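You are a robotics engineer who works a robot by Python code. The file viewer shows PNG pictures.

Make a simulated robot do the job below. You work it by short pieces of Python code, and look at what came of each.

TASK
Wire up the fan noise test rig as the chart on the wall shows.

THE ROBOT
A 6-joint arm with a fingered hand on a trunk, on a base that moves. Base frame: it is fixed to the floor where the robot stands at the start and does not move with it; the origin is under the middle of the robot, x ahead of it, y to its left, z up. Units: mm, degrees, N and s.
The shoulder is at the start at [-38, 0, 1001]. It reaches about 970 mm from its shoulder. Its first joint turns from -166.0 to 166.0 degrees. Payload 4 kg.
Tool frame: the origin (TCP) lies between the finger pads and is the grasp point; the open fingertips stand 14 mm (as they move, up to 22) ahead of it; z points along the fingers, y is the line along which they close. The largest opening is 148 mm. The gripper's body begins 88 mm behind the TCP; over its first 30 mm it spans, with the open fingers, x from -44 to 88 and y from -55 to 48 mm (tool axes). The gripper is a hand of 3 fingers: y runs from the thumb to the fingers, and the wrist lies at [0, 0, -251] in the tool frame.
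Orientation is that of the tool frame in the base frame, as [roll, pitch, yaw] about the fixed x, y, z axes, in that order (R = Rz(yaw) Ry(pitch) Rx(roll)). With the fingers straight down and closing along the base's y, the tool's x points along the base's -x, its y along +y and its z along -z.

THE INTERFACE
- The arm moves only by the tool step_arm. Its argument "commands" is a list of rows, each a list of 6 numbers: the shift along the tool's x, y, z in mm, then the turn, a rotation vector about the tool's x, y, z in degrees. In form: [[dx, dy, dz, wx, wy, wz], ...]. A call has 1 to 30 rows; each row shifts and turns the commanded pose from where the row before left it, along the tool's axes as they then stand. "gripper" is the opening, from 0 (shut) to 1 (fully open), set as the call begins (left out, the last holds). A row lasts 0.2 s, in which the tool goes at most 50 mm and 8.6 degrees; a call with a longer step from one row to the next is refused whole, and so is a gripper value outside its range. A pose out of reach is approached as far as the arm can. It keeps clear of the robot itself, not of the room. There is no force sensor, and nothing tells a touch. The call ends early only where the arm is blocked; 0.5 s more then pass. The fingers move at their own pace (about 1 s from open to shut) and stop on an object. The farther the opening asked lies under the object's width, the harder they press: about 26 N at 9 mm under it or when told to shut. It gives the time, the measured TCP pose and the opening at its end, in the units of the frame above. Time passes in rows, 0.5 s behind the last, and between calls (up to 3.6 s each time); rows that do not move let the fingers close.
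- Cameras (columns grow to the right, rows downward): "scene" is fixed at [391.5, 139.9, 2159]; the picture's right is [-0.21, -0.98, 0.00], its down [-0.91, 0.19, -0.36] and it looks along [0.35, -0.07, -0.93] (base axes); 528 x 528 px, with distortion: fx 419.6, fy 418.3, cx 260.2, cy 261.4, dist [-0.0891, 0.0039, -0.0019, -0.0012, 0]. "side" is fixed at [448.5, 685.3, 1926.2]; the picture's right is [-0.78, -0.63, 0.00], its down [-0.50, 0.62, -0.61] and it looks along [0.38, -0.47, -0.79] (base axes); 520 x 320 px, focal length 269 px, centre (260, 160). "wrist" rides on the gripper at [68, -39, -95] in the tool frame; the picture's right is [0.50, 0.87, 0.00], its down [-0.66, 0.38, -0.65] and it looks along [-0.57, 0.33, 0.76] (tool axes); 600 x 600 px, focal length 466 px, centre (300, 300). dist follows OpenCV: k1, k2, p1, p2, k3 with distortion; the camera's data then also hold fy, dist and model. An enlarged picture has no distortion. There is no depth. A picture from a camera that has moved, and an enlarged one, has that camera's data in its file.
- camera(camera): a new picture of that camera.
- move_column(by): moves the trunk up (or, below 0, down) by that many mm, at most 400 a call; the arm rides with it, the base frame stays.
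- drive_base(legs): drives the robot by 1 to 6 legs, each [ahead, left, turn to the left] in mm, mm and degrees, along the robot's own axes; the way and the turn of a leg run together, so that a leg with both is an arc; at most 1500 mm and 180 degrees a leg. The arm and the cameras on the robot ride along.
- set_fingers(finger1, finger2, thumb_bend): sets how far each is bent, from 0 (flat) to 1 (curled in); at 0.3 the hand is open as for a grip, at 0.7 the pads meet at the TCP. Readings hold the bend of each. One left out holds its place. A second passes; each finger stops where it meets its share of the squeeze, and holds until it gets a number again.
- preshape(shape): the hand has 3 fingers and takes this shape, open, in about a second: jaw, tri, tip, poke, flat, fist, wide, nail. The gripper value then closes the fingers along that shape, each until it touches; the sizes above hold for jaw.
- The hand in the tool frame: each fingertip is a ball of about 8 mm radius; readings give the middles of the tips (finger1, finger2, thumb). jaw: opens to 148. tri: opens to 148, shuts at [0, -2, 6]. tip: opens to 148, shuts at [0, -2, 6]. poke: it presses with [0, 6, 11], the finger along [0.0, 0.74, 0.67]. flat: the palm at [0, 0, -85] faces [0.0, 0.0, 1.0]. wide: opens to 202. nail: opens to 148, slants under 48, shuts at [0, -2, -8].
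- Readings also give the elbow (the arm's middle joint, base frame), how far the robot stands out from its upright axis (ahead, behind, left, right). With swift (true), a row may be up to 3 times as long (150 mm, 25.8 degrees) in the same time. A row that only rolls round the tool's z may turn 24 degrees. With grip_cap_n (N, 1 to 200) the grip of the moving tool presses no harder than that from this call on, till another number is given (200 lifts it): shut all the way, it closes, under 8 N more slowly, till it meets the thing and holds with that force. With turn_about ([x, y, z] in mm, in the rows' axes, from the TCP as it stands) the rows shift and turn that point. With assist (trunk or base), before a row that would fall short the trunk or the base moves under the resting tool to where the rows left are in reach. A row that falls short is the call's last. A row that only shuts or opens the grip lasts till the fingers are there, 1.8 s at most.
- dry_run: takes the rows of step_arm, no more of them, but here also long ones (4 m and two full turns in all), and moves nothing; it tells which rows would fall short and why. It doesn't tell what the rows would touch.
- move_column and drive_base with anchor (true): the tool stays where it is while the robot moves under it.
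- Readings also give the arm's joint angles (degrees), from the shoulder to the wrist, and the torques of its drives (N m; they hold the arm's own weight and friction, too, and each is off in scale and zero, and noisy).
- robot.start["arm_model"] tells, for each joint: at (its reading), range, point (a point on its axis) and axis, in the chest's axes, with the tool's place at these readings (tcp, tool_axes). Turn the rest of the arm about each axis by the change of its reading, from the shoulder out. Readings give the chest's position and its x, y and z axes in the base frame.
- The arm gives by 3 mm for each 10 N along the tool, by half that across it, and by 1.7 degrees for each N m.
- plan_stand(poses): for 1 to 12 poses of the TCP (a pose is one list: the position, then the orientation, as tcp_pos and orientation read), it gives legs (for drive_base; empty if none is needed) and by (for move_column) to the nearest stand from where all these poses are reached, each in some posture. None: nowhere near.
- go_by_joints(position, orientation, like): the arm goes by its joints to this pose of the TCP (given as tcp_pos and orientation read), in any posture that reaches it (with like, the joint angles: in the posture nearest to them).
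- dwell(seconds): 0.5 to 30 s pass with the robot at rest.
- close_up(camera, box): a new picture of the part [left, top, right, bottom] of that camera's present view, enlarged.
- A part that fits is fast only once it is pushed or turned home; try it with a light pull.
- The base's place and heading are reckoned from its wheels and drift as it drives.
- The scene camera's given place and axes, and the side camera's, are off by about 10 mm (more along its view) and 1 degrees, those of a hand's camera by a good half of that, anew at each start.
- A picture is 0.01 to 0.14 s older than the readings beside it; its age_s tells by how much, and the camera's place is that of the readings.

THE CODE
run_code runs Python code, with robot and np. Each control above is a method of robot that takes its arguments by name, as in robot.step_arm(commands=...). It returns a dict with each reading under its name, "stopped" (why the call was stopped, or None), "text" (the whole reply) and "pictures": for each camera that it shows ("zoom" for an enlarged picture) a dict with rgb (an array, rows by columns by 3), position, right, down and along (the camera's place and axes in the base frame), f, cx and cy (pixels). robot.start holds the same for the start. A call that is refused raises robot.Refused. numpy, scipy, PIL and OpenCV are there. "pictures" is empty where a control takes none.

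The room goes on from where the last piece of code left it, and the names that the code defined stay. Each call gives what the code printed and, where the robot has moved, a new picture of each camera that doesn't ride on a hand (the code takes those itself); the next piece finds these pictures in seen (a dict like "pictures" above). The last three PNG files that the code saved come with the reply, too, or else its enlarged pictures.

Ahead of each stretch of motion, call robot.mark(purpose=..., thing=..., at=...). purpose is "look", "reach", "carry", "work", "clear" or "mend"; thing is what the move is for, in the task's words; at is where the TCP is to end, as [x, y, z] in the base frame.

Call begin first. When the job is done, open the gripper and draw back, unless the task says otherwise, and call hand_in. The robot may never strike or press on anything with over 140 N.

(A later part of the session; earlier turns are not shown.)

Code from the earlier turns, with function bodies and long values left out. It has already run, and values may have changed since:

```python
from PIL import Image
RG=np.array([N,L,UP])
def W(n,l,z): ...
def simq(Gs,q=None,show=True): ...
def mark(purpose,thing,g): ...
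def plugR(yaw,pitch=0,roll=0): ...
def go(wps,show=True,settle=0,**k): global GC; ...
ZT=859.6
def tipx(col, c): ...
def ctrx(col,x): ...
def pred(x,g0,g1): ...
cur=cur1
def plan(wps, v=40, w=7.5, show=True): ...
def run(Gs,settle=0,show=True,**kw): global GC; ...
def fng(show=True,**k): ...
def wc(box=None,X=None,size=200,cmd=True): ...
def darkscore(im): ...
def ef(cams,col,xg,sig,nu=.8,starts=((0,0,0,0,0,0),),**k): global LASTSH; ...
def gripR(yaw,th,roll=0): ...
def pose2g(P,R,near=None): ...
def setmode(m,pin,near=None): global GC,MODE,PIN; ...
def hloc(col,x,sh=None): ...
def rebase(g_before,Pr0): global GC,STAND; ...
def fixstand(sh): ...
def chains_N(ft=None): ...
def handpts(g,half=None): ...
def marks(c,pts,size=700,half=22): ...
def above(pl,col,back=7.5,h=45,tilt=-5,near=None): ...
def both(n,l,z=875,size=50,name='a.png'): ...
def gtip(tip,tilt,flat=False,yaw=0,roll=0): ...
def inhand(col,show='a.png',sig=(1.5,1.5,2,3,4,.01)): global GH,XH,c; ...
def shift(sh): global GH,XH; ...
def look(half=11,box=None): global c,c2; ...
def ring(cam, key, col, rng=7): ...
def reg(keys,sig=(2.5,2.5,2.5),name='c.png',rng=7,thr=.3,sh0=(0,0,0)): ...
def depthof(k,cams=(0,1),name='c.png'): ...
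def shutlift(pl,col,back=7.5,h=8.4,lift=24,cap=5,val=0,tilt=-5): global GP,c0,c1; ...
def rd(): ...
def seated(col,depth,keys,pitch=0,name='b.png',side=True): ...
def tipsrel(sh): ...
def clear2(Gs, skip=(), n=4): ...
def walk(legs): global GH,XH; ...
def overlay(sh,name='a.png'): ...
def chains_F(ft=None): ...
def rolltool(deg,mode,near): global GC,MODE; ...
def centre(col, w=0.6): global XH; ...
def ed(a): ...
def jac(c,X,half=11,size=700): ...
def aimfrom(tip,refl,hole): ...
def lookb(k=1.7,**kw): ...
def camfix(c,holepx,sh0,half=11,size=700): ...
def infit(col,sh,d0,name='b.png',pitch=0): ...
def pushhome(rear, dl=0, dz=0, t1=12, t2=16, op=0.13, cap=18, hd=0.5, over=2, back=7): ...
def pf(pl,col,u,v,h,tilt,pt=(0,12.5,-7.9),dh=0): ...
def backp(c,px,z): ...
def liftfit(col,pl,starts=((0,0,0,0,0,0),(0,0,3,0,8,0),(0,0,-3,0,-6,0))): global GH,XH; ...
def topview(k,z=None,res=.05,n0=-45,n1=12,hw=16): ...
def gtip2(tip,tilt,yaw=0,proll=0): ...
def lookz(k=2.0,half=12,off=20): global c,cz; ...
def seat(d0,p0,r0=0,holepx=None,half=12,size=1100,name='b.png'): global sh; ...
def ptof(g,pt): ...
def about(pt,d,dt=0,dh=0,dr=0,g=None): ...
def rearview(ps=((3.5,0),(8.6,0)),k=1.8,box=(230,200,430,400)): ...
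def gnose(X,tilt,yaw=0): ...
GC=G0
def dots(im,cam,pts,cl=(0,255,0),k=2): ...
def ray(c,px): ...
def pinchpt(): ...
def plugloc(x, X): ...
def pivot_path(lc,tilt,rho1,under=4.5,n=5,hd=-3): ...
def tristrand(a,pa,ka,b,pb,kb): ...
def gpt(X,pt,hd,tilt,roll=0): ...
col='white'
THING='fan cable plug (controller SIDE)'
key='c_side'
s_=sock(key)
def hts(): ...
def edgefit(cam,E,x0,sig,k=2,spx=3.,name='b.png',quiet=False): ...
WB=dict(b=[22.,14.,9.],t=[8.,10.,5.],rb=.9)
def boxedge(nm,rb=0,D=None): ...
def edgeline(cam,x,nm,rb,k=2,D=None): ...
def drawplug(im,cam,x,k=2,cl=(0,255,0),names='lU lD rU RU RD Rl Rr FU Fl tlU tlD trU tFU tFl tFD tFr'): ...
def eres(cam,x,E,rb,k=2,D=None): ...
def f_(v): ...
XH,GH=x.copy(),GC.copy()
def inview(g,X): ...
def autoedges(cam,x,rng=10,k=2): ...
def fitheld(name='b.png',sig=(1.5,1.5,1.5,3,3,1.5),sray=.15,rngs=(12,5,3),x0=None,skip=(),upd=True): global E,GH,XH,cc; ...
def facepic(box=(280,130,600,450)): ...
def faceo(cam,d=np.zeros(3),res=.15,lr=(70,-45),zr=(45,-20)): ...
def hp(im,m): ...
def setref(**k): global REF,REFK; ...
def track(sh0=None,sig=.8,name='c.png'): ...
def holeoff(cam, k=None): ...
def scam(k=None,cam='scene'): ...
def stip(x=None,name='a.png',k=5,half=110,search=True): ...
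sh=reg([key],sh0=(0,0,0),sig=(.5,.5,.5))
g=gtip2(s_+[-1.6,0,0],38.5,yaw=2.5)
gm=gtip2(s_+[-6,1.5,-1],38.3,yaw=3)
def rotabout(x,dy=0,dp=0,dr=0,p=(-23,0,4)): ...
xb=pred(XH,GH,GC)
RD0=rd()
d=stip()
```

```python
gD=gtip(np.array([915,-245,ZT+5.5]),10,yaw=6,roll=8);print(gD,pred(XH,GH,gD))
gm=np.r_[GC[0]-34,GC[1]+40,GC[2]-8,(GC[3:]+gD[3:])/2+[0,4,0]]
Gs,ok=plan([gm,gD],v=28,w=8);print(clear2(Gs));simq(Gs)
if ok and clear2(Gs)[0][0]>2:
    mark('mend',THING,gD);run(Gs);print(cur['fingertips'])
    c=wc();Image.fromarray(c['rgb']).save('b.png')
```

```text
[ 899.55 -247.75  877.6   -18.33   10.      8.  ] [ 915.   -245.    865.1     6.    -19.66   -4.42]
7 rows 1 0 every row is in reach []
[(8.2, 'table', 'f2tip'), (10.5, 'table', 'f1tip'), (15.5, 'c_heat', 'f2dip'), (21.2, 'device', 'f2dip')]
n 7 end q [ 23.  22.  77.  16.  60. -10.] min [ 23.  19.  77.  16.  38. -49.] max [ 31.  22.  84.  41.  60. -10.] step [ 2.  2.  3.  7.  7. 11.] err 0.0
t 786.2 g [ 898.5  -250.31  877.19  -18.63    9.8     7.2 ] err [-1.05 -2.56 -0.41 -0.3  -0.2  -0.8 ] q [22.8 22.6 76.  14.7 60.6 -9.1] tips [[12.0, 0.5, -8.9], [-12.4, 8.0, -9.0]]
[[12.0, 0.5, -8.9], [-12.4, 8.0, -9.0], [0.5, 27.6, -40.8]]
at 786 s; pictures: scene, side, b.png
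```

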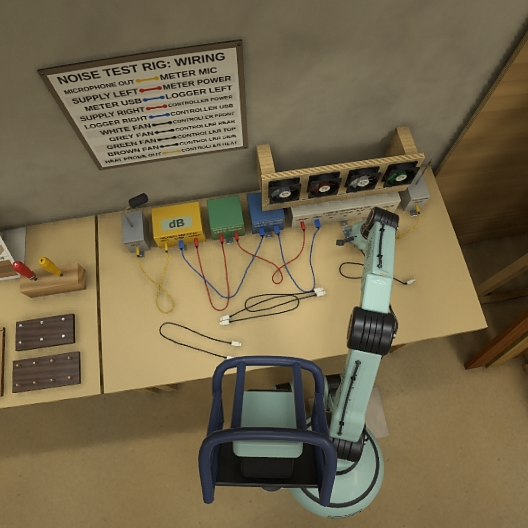

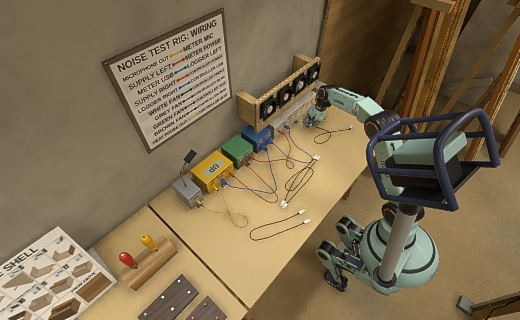

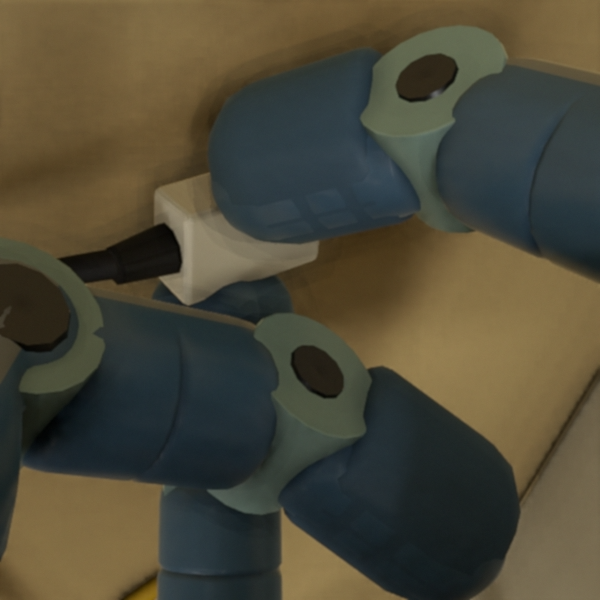

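```python
x=fitheld(sig=(2,2,2,5,5,5),rngs=(20,10,5,3),sray=.3)
pl=ctrx(col,x)
go([GC+[0,0,1,0,0,0],GC+[0,0,12,0,0,0]],cmd=True,v=4,gripper=.15,grip_cap_n=30);chains=chains_N;print(cur['fingertips'],cur['shape'])
c=wc(X=W(*pl[:2],ZT+5),size=200);Image.fromarray(c['rgb']).save('a.png');both(pl[0],pl[1],865,30,name='c.png')
```

```text
held [ 915.05 -244.94  865.5     5.59  -19.36   -5.82] d [ 0.05  0.06  0.4  -0.41  0.3  -1.4 ] rms 0.4 {'lD': 10, 'RD': 5, 'Rr': 9, 'rU': 9, 'FU': 3} fingers [[8.8, 11.7, 8.2], [6.5, -13.1, 2.7]]
t 787.6 g [ 898.   -250.05  888.88  -18.63    9.7     7.3 ] err [-1.55 -2.3  -0.72 -0.3  -0.3  -0.7 ] q [22.9 22.1 74.9 14.6 62.2 -8.8] tips [[17.5, 8.7, -8.6], [-17.0, 10.3, -7.8]]
[[17.5, 8.7, -8.6], [-17.0, 10.3, -7.8], [-0.2, -18.4, -8.9]] nail
at 788 s; pictures: scene, side, b.png, a.png, c.png
```

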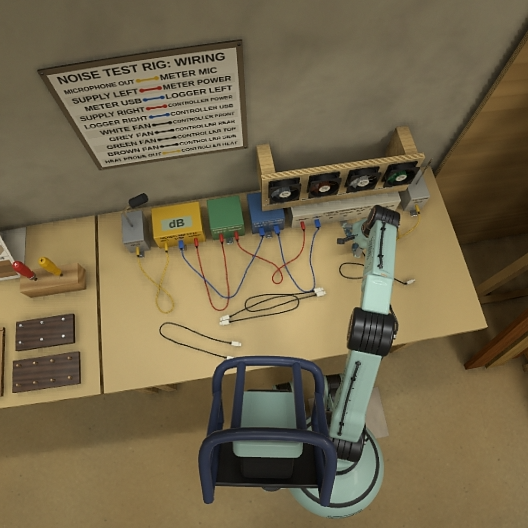

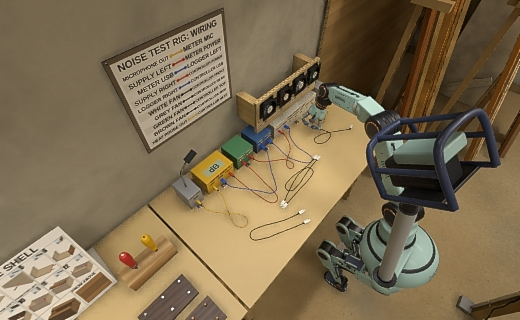

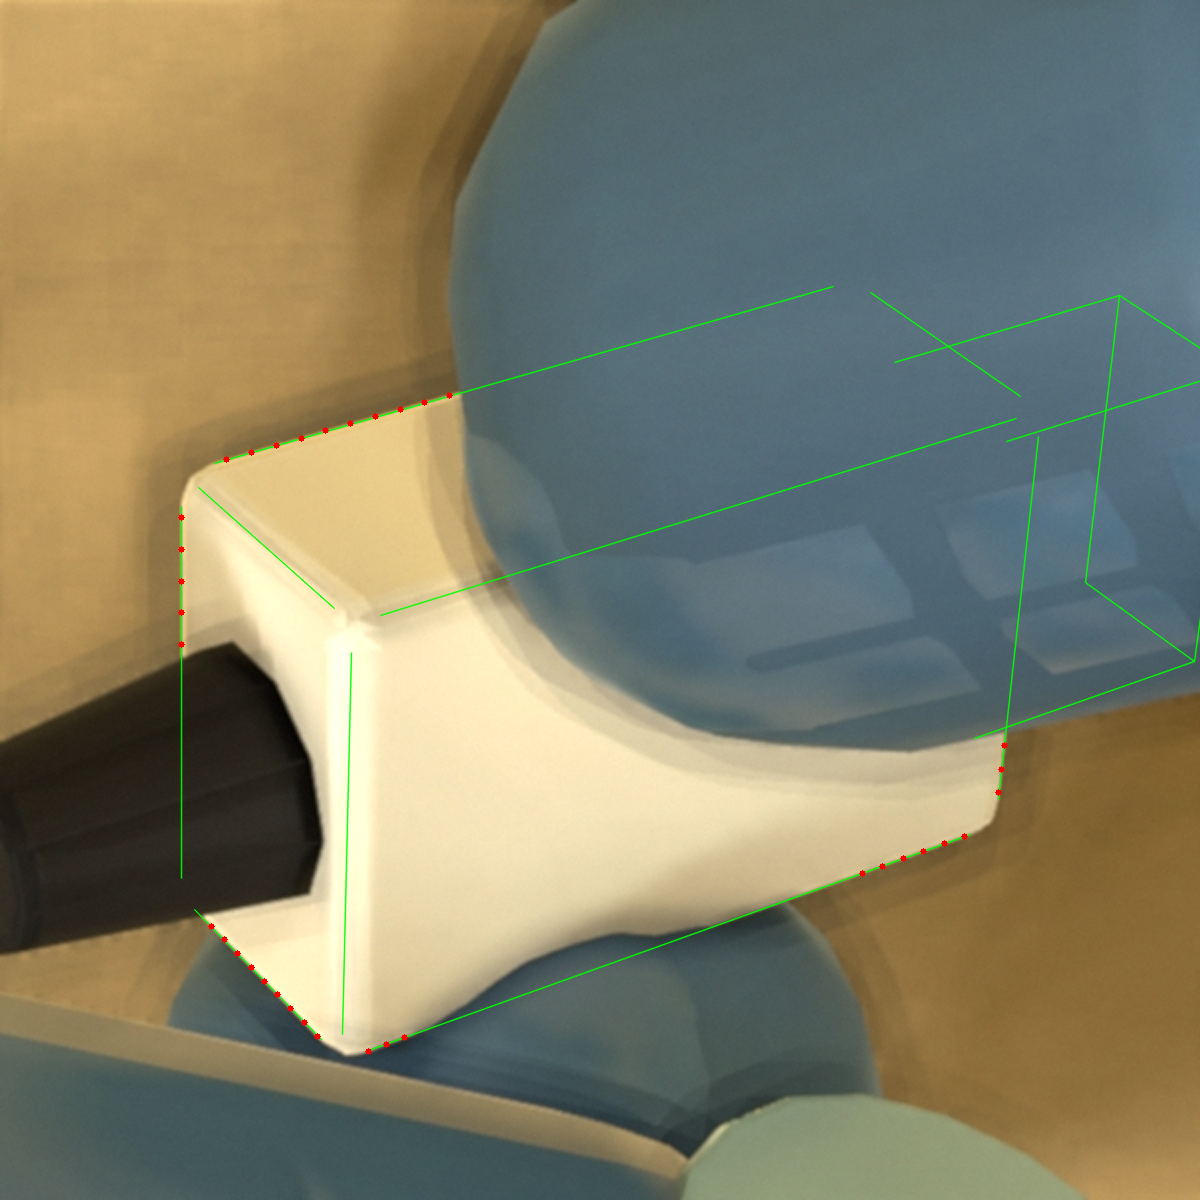

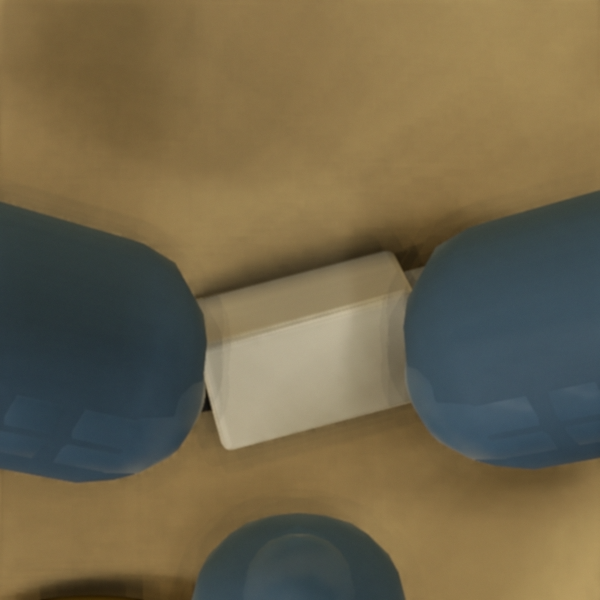

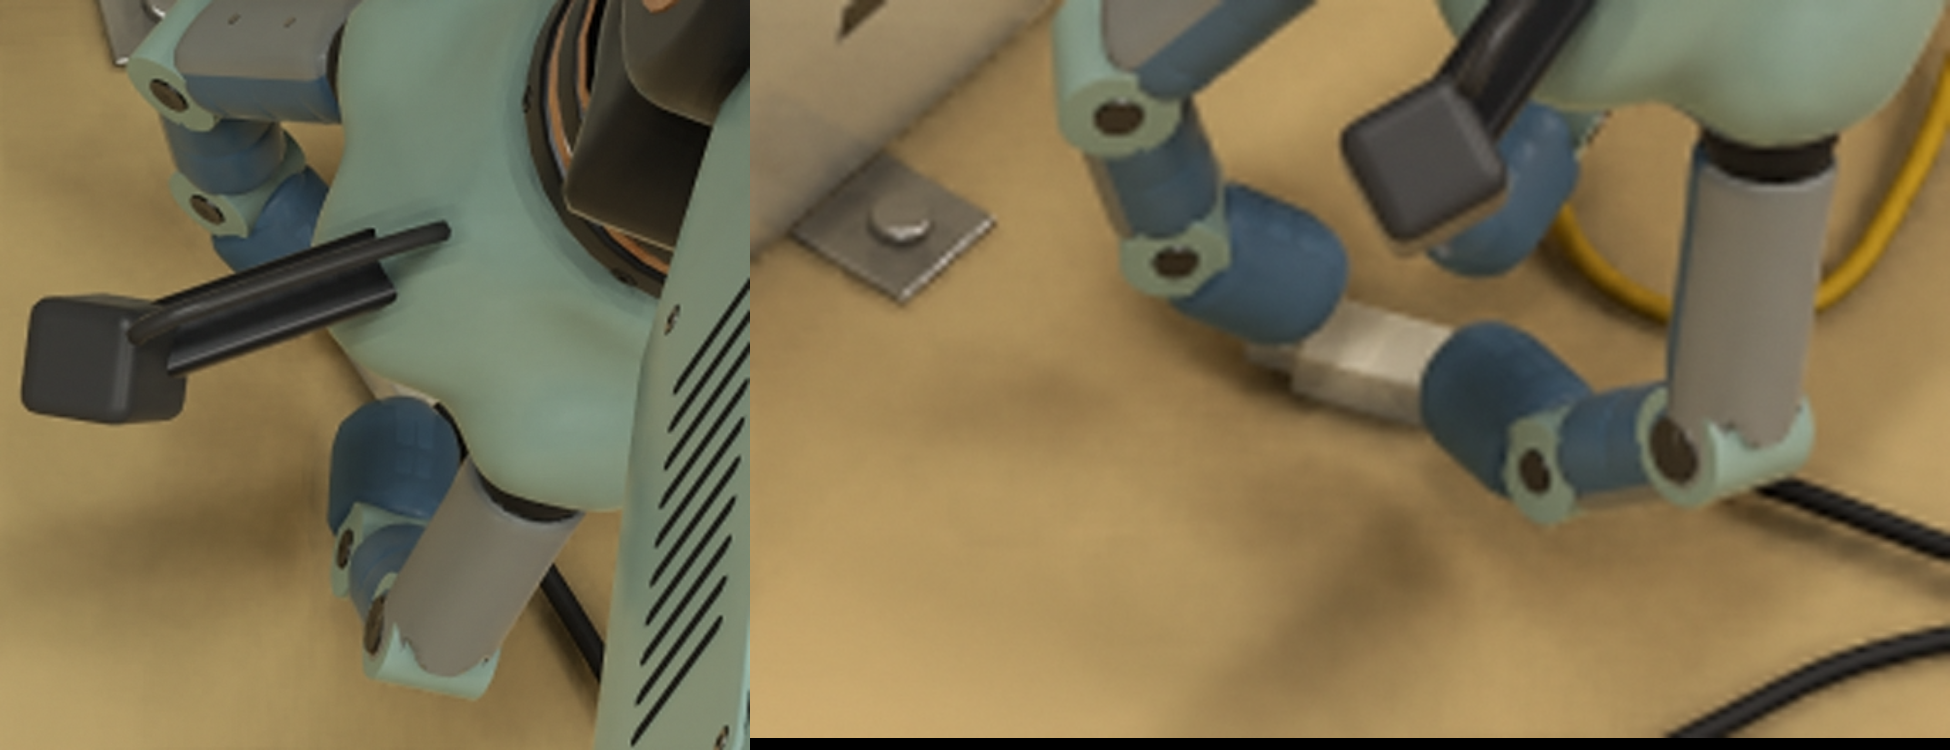

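```python
x=ef([c],col,tipx(col,pl),(3,3,.15,6,.5,.5),nu=.1,name='a.png',starts=((0,0,0,0,0,0),(0,0,0,6,0,0),(0,0,0,-6,0,0),(-3,0,0,0,0,0),(3,0,0,0,0,0)));pl=ctrx(col,x);print(pl,rd())
ft=np.array(cur['fingertips']);pt=np.array([0,10,-8.2])
gP=pf(pl,col,10.5,0,15.5,30,pt=pt);mark('reach',THING,gP)
fng(t=1);chains=chains_F
gm=gP+[0,0,6,0,0,0];gm[3:]=gP[3:]*.8+GC[3:]*.2
go([gm,gP],cmd=True,v=8,grip_cap_n=7);print(rd(),hts(),cur['fingertips'])
c=wc();x=ef([c],col,tipx(col,pl),(2,2,.15,3,.5,.5),nu=.1,name='a.png');print(ctrx(col,x))
```

```text
tip [ 917.69 -244.4   864.28] ypr [19.59  0.24 -0.06] shift [0.01 0.   0.01] sc -74 
  f1 [22.95 15.82 28.6 ] th [  3.33 -12.12  23.34] pin [11.5   2.9  25.41]
[ 900.02 -250.69   19.59] [-1.45 -0.3  -0.92]
t 788.7 bend [0.69, 0.69, 0.98] [[17.5, 9.8, -8.0], [-17.0, 10.3, -7.8], [-0.6, 24.8, -35.3]] w 21.0
t 790.8 g [ 897.07 -254.95  873.15   19.27   29.4    -0.1 ] err [-0.68 -3.45 -0.53 -0.33 -0.6  -0.1 ] q [ 28.8  17.6  91.   39.7  45.3 -71.4] tips [[17.0, 9.2, -7.6], [-17.0, 10.3, -7.8]]
[-0.58 -1.45 -0.73] [14.01 14.78 52.81] [[17.0, 9.2, -7.6], [-17.0, 10.3, -7.8], [0.0, 26.6, -42.3]]
tip [ 917.15 -244.87  864.17] ypr [19.4   0.3   0.36] shift [0.   0.   0.06] sc -5 
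  f1 [10.77 17.26 10.06] th [ 11.74 -16.73  10.99] pin [9.16 0.25 9.67]
[ 899.46 -251.1    19.4 ]
at 791 s; pictures: scene, side, a.png
```

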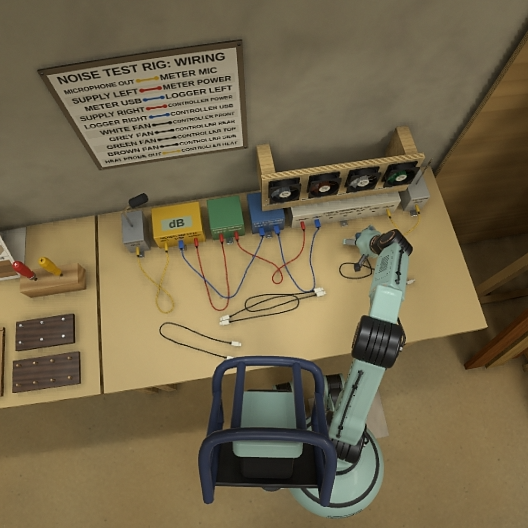

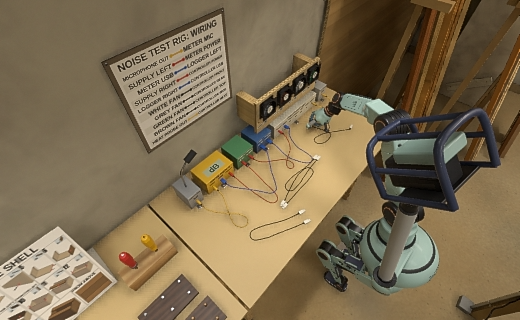

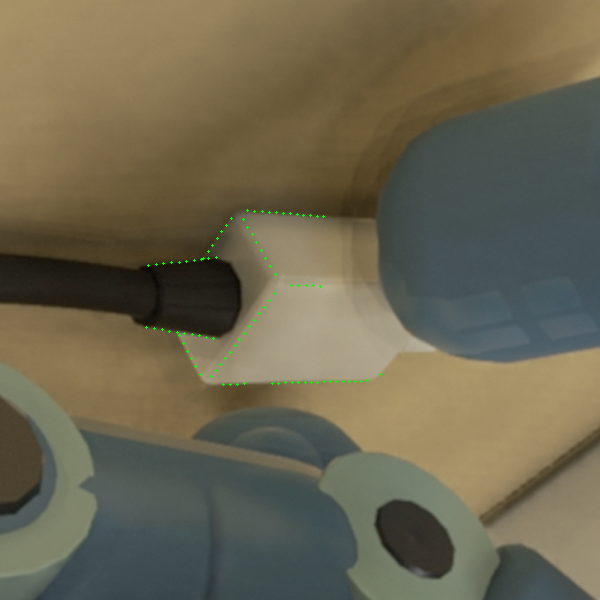

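```python
pl=ctrx(col,x);a=np.radians(pl[2])
go([GC+[-2*np.cos(a),-2*np.sin(a),-2.7,0,0,0]],cmd=True,v=3);print(rd(),hts())
fng(a=1,b=1);print(rd(),hts())
c=wc();Image.fromarray(c['rgb']).save('a.png')
```

```text
t 791.7 g [ 895.74 -254.18  871.75   19.17   29.3    -0.3 ] err [-0.12 -2.02  0.77 -0.43 -0.7  -0.3 ] q [ 28.8  17.6  91.5  39.9  44.8 -71.8] tips [[17.0, 9.2, -7.6], [-17.0, 10.3, -7.8]]
[-0.02 -0.02  0.57] [12.54 13.43 51.41]
t 792.9 bend [0.72, 0.72, 1.0] [[14.3, 5.4, -9.7], [-14.3, 5.3, -9.2], [0.1, 25.8, -42.7]] w 25.4
[-0.03  0.08  0.57] [12.53 12.19 51.36]
at 793 s; pictures: scene, side, a.png
```

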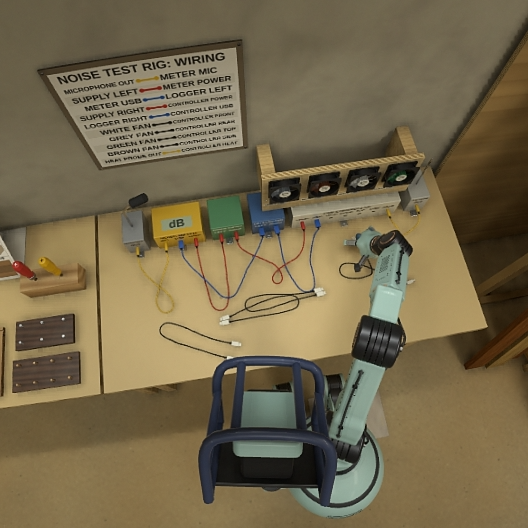

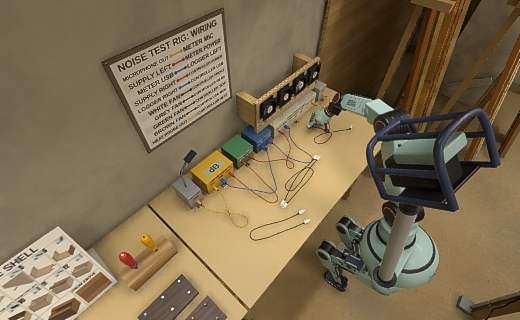

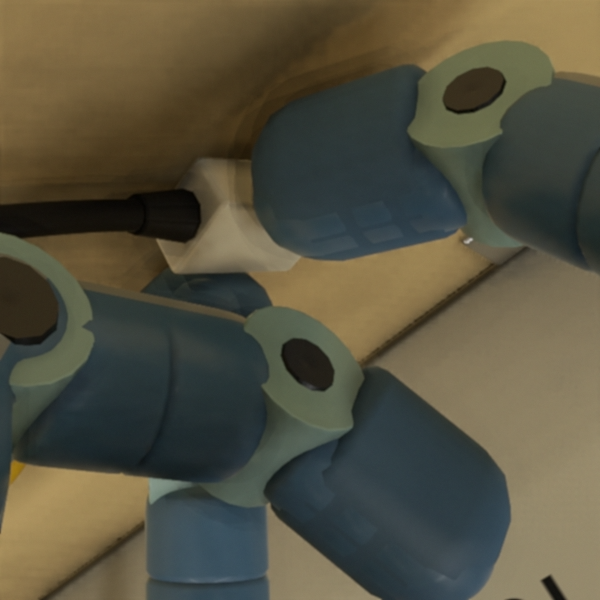

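```python
x0=tipx(col,pl);x0[2]=ZT+4.5-rd()[2];XH,GH=x0.copy(),GC.copy()
x=fitheld(sig=(3,3,.1,4,.5,.5),rngs=(25,12,6,3),sray=3,name='a.png')
XH[:3]+=rd()*[0,0,1];GH=GC+np.r_[rd()*[0,0,1],0,0,0]
mark('carry',THING,GC+[0,0,20,0,0,0])
go([GC+[0,0,20,0,0,0]],cmd=True,v=7);print(rd(),cur['fingertips'])
x=fitheld(sig=(2,2,2,4,6,4),rngs=(25,12,6,3),sray=.3)
```

```text
held [ 915.12 -245.69  863.73   19.16    0.55   -0.08] d [-2.03 -0.82  0.2  -0.23  0.55 -0.08] rms 0.4 {'lD': 11, 'RD': 4, 'Rr': 7, 'rU': 9, 'FU': 4, 'trU': 1} fingers [[6.6, 14.5, 7.9], [7.0, -14.1, 7.4]]
t 793.9 g [ 895.05 -254.44  891.55   19.17   29.3    -0.2 ] err [-0.81 -2.27  0.57 -0.43 -0.7  -0.2 ] q [ 29.1  16.4  89.9  38.3  47.1 -69.6] tips [[14.3, 5.4, -9.7], [-14.3, 5.3, -9.2]]
[-0.71 -0.27  0.37] [[14.3, 5.4, -9.7], [-14.3, 5.3, -9.2], [0.0, 26.8, -43.9]]
held [ 915.71 -245.84  883.9    19.16    2.18   -0.75] d [ 0.59 -0.15  0.16 -0.01  1.63 -0.68] rms 1.7 {'lD': 11, 'RD': 5, 'Rr': 7, 'rU': 9, 'FU': 4} fingers [[6.3, 14.7, 8.6], [6.7, -13.9, 7.7]]
at 794 s; pictures: scene, side, a.png, b.png
```

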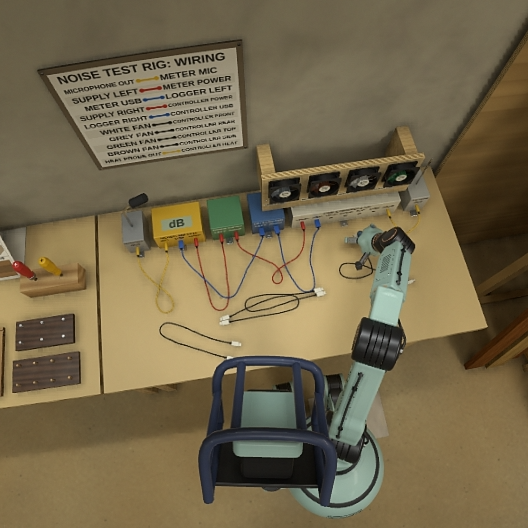

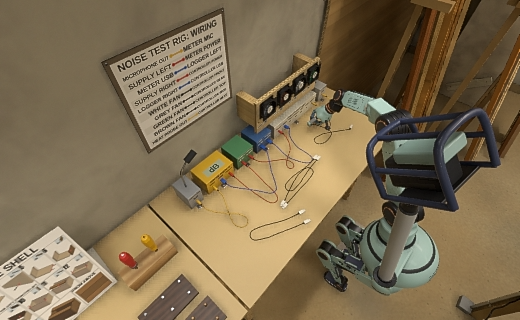

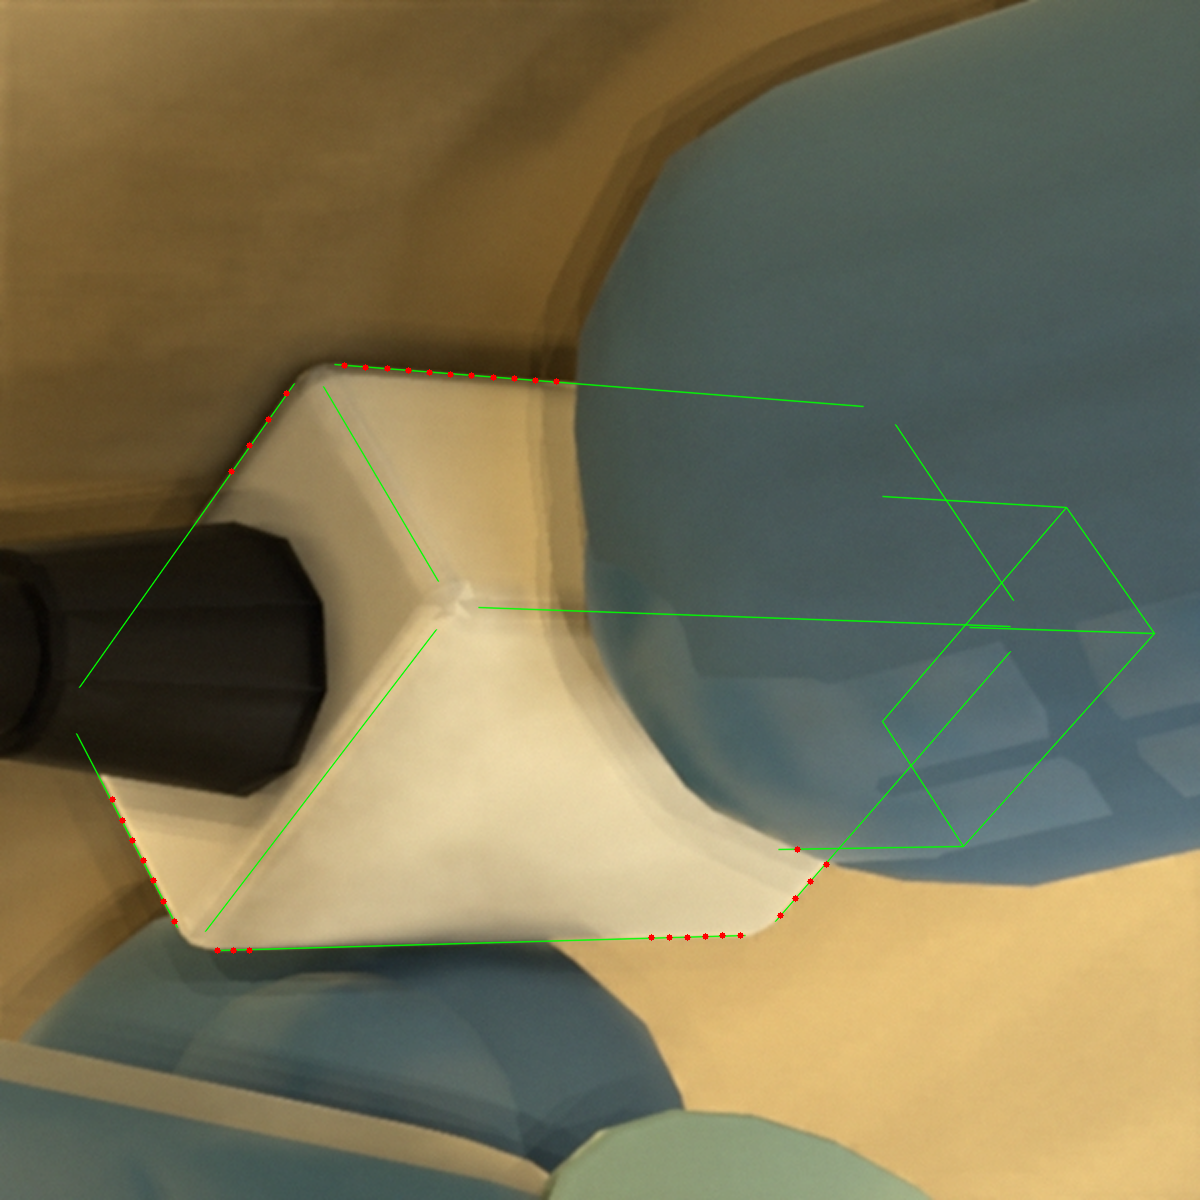

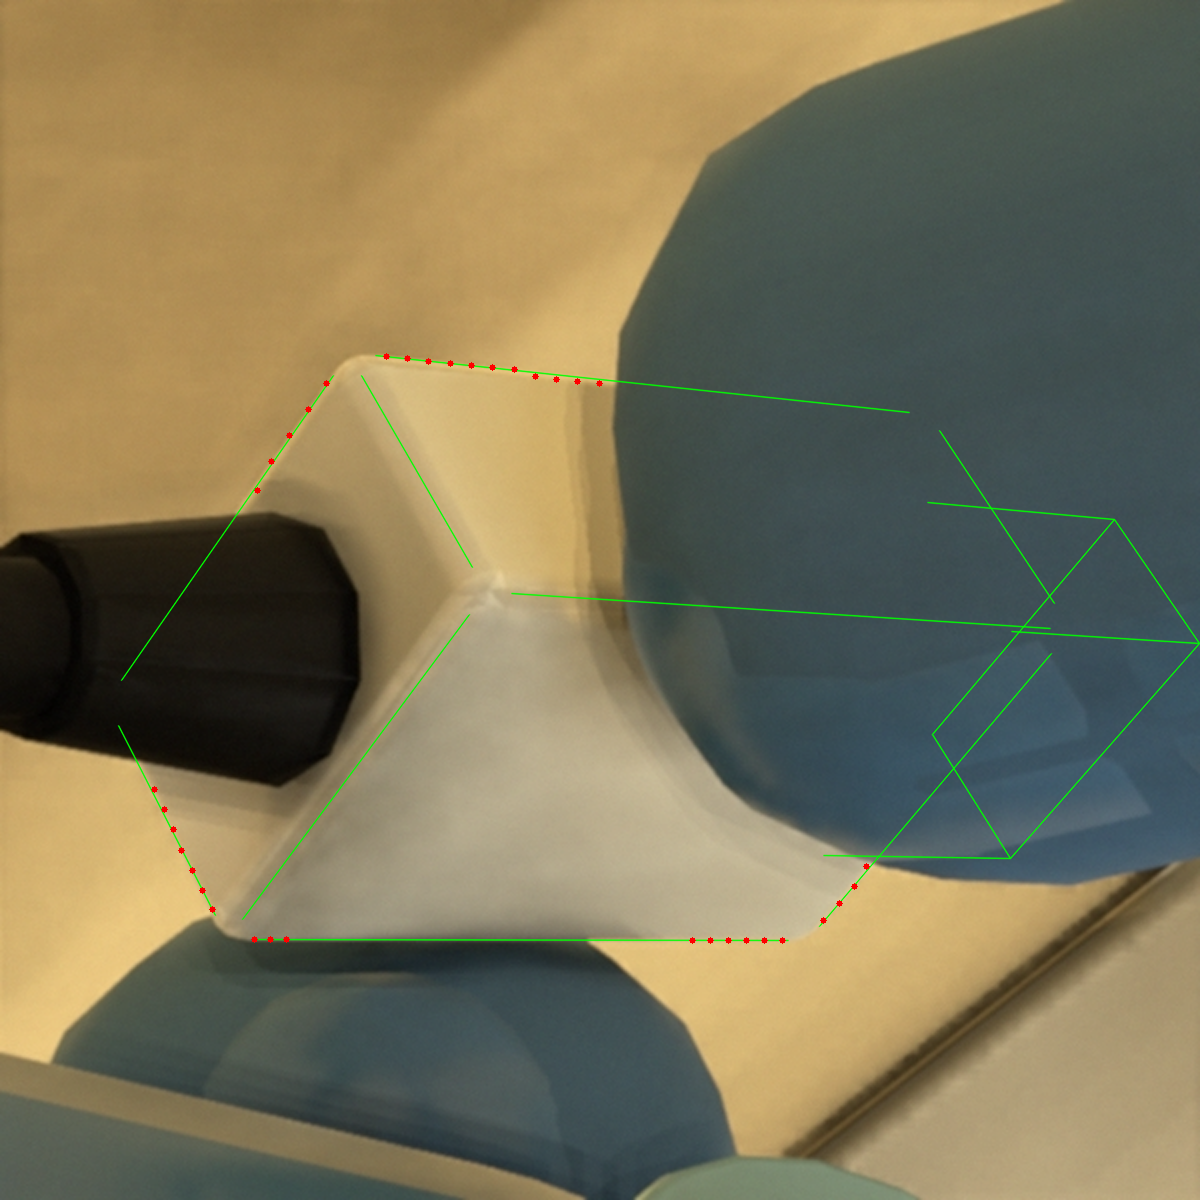

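```python
g=gtip2(s_+[-3,0,0],34,yaw=1.5);gm=gtip2(s_+[-18,6,0],33.5,yaw=3)
print(pred(XH,GH,g),clear2([gtip2(s_+[4,0,0],34,yaw=1.5)]))
mark('carry',THING,gtip2(s_+[4,0,0],34))
go([gm,g],cmd=True,v=17);print(cur['fingertips'])
def aim(search=True,**k):
    global RD0
    x=fitheld(**{**dict(sig=(2,2,2,4,6,4),rngs=(20,10,5,3),sray=.3),**k});d=track(rd()-RD0);shift(d);RD0=rd();return stip(search=search)
d=aim()
```

```text
[ 981.38 -328.47  899.66    1.5     6.18   -0.  ] [(3.6, 'device', 'f2dip'), (5.7, 'device', 'f1dip'), (7.4, 'device', 'thtip'), (8.4, 'c_heat', 'f2dip')]
t 796.2 g [ 959.46 -331.26  904.91    1.77   33.6     0.3 ] err [-0.64 -2.67 -0.36 -0.25 -0.4  -0.42] q [ 30.9  25.   75.   34.8  43.7 -50.6] tips [[14.3, 5.4, -9.7], [-14.3, 5.3, -9.2]]
[[14.3, 5.4, -9.7], [-14.3, 5.3, -9.2], [0.0, 26.8, -43.9]]
held [ 980.99 -328.47  900.96    0.75    9.75    0.46] d [-0.39 -0.    1.3  -0.75  3.57  0.46] rms 1.1 {'lD': 11, 'RD': 5, 'Rr': 8, 'rU': 9, 'FU': 5, 'trU': 2} fingers [[6.9, 14.5, 8.6], [7.5, -14.1, 7.9]]
track [-0.01 -0.61 -0.02] ncc 0.899 prior [ 1.01 -0.55 -0.41] | tip rel [-3.4  -0.62  1.28] sight hit [-2.56 -0.31]
along ray 0.3 score 127 tip rel [-3.16 -0.76  1.17]
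at 796 s; pictures: scene, side, b.png, c.png, a.png
```

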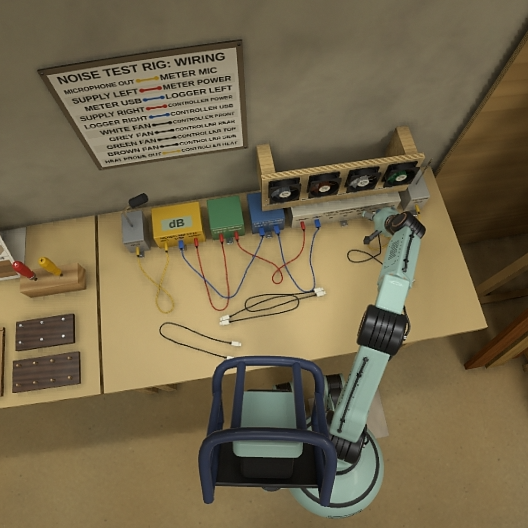

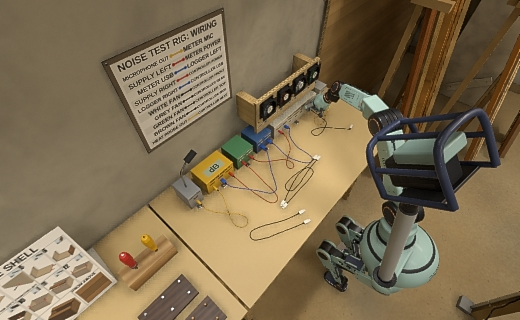

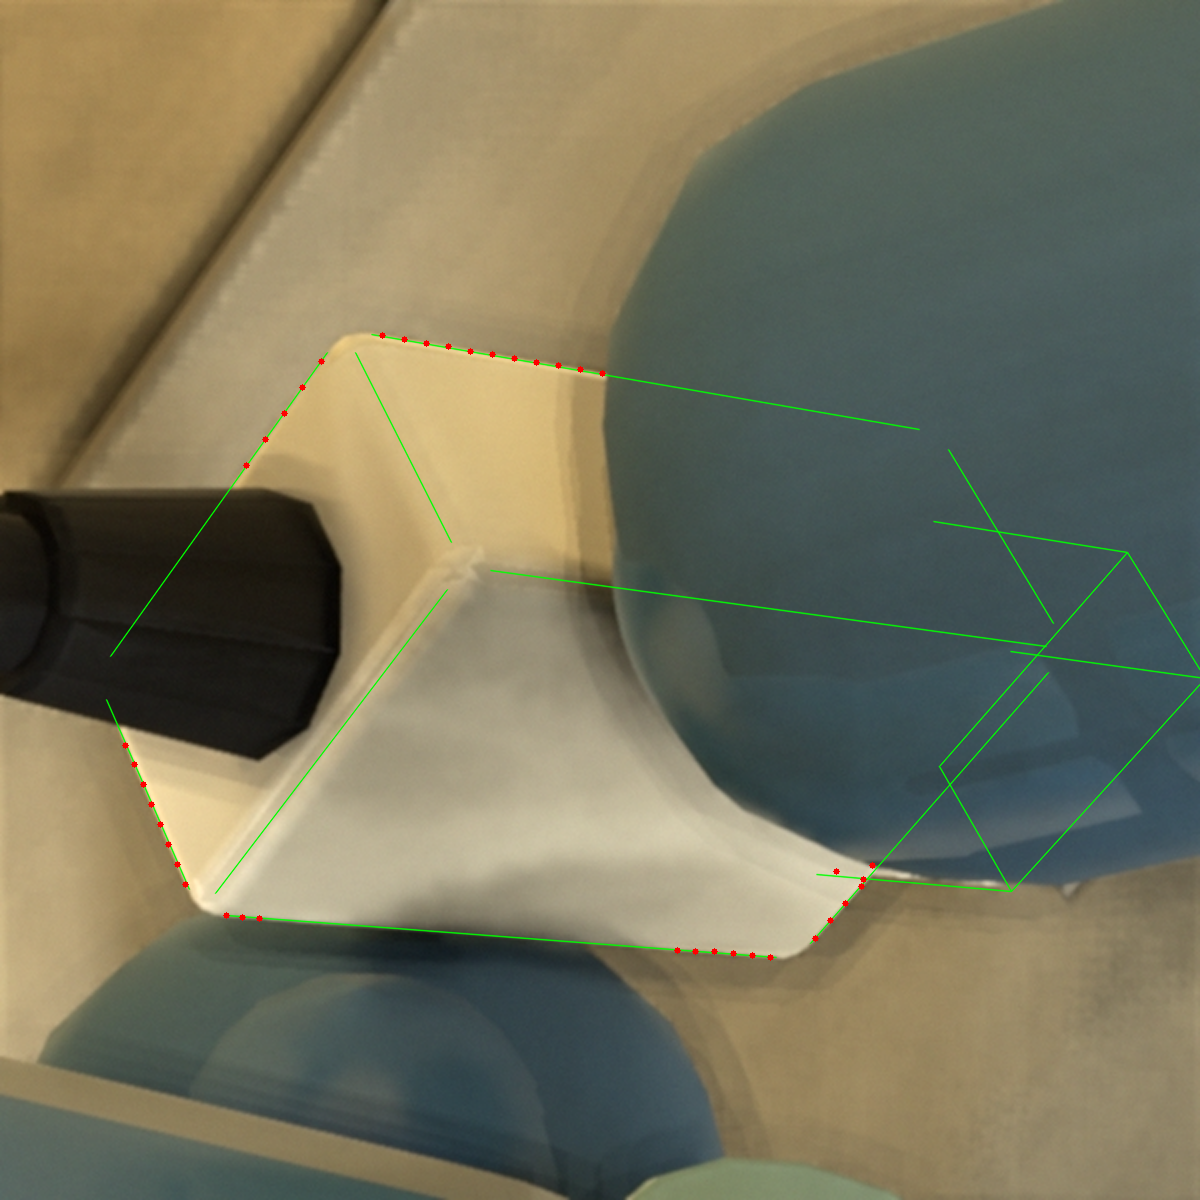

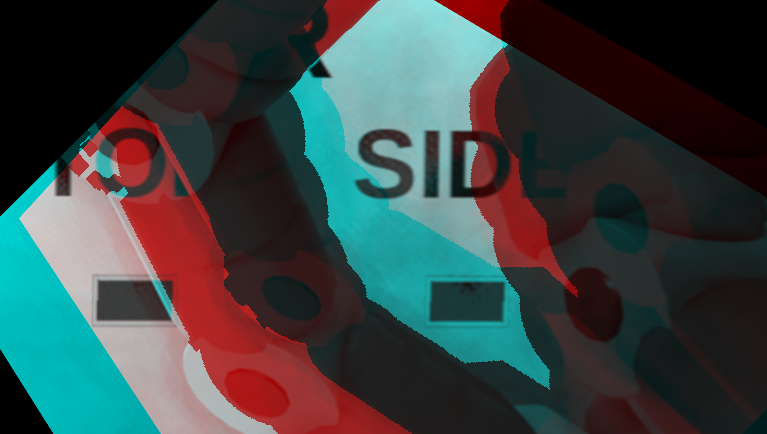

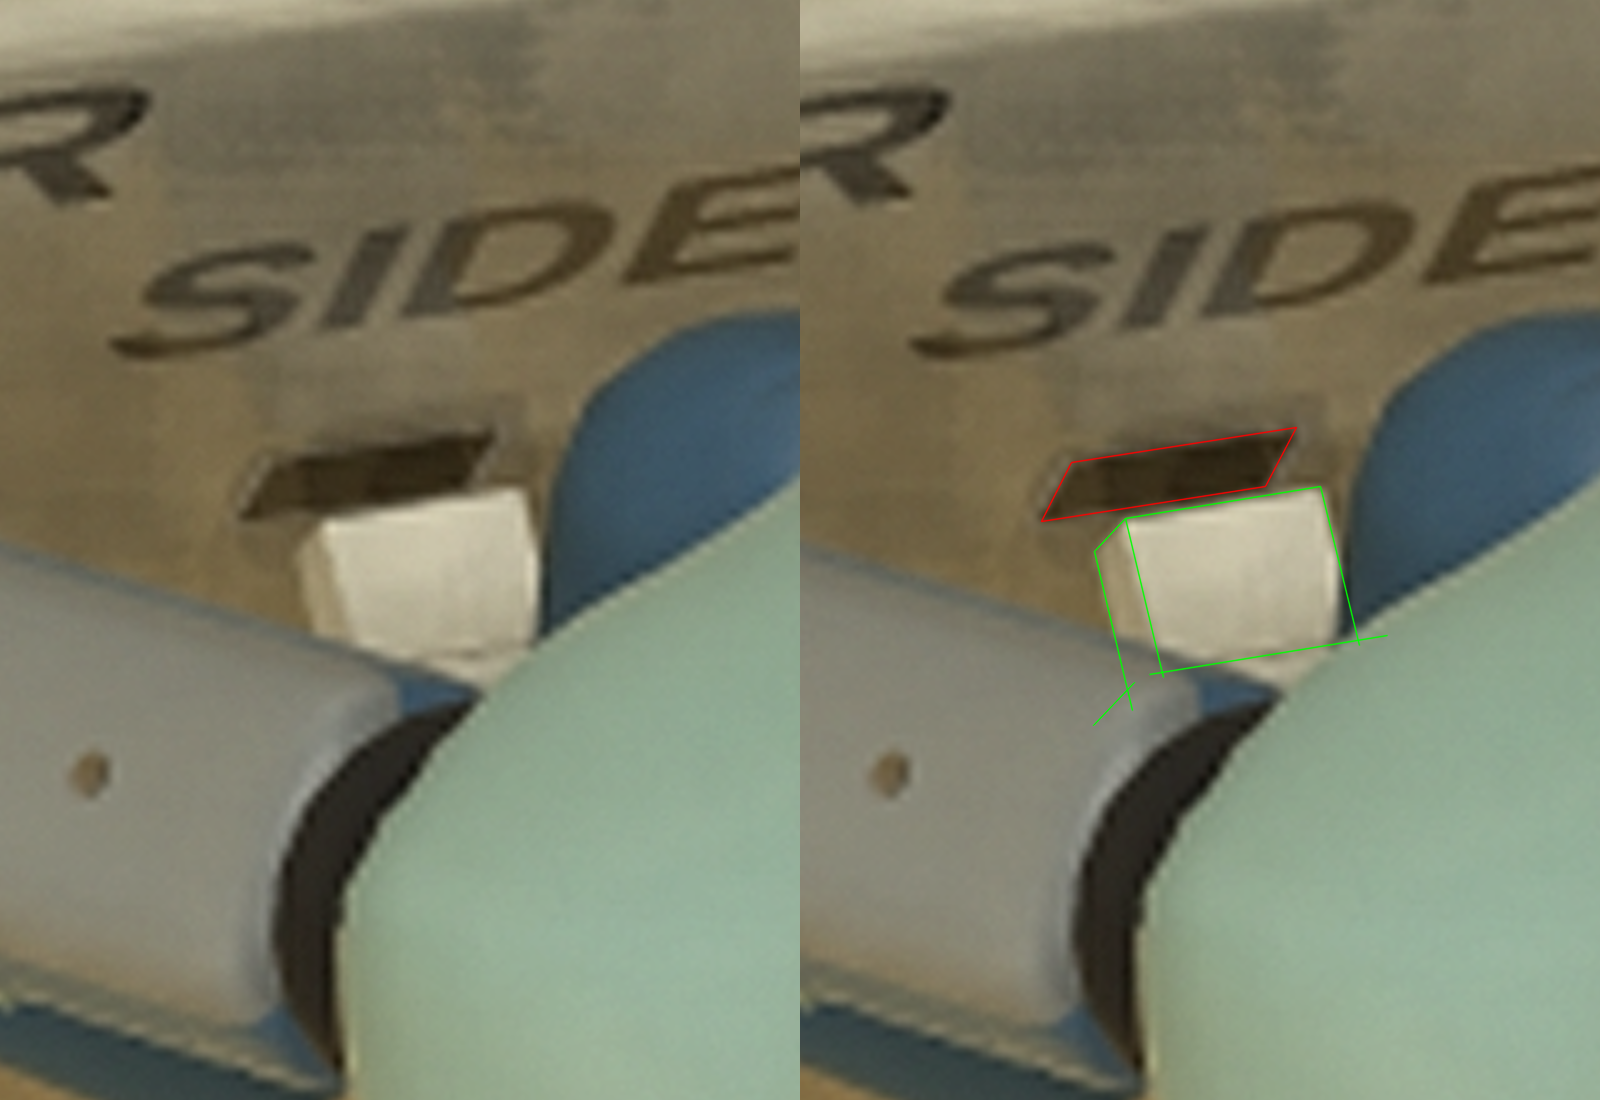

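```python
shift(d);RD0=rd()
g=gtip2(s_+[-.5,.25,-.45],32.5,yaw=1.5);go([g],cmd=True,v=4)
d=aim()
```

```text
t 796.9 g [ 962.33 -330.5   905.06    2.27   32.     -0.2 ] err [-0.79 -1.95  0.99 -0.41 -0.5  -0.49] q [ 30.4  26.1  72.5  31.7  45.6 -48.1] tips [[14.3, 5.4, -9.7], [-14.3, 5.3, -9.2]]
held [ 983.56 -328.02  899.17    1.87    7.92    0.18] d [-0.32  0.2  -0.04  0.37 -0.34  0.18] rms 0.5 {'lD': 11, 'RD': 5, 'Rr': 8, 'rU': 9, 'FU': 5, 'trU': 2} fingers [[7.2, 14.4, 8.4], [7.7, -14.2, 7.8]]
track [-0.04 -0.39  0.74] ncc 0.891 prior [ 0.08 -0.04  1.22] | tip rel [-0.86  0.06  0.26] sight hit [-0.43 -0.17]
along ray 0.6 score 121 tip rel [-0.38 -0.21  0.02]
at 797 s; pictures: scene, side, b.png, c.png, a.png
```

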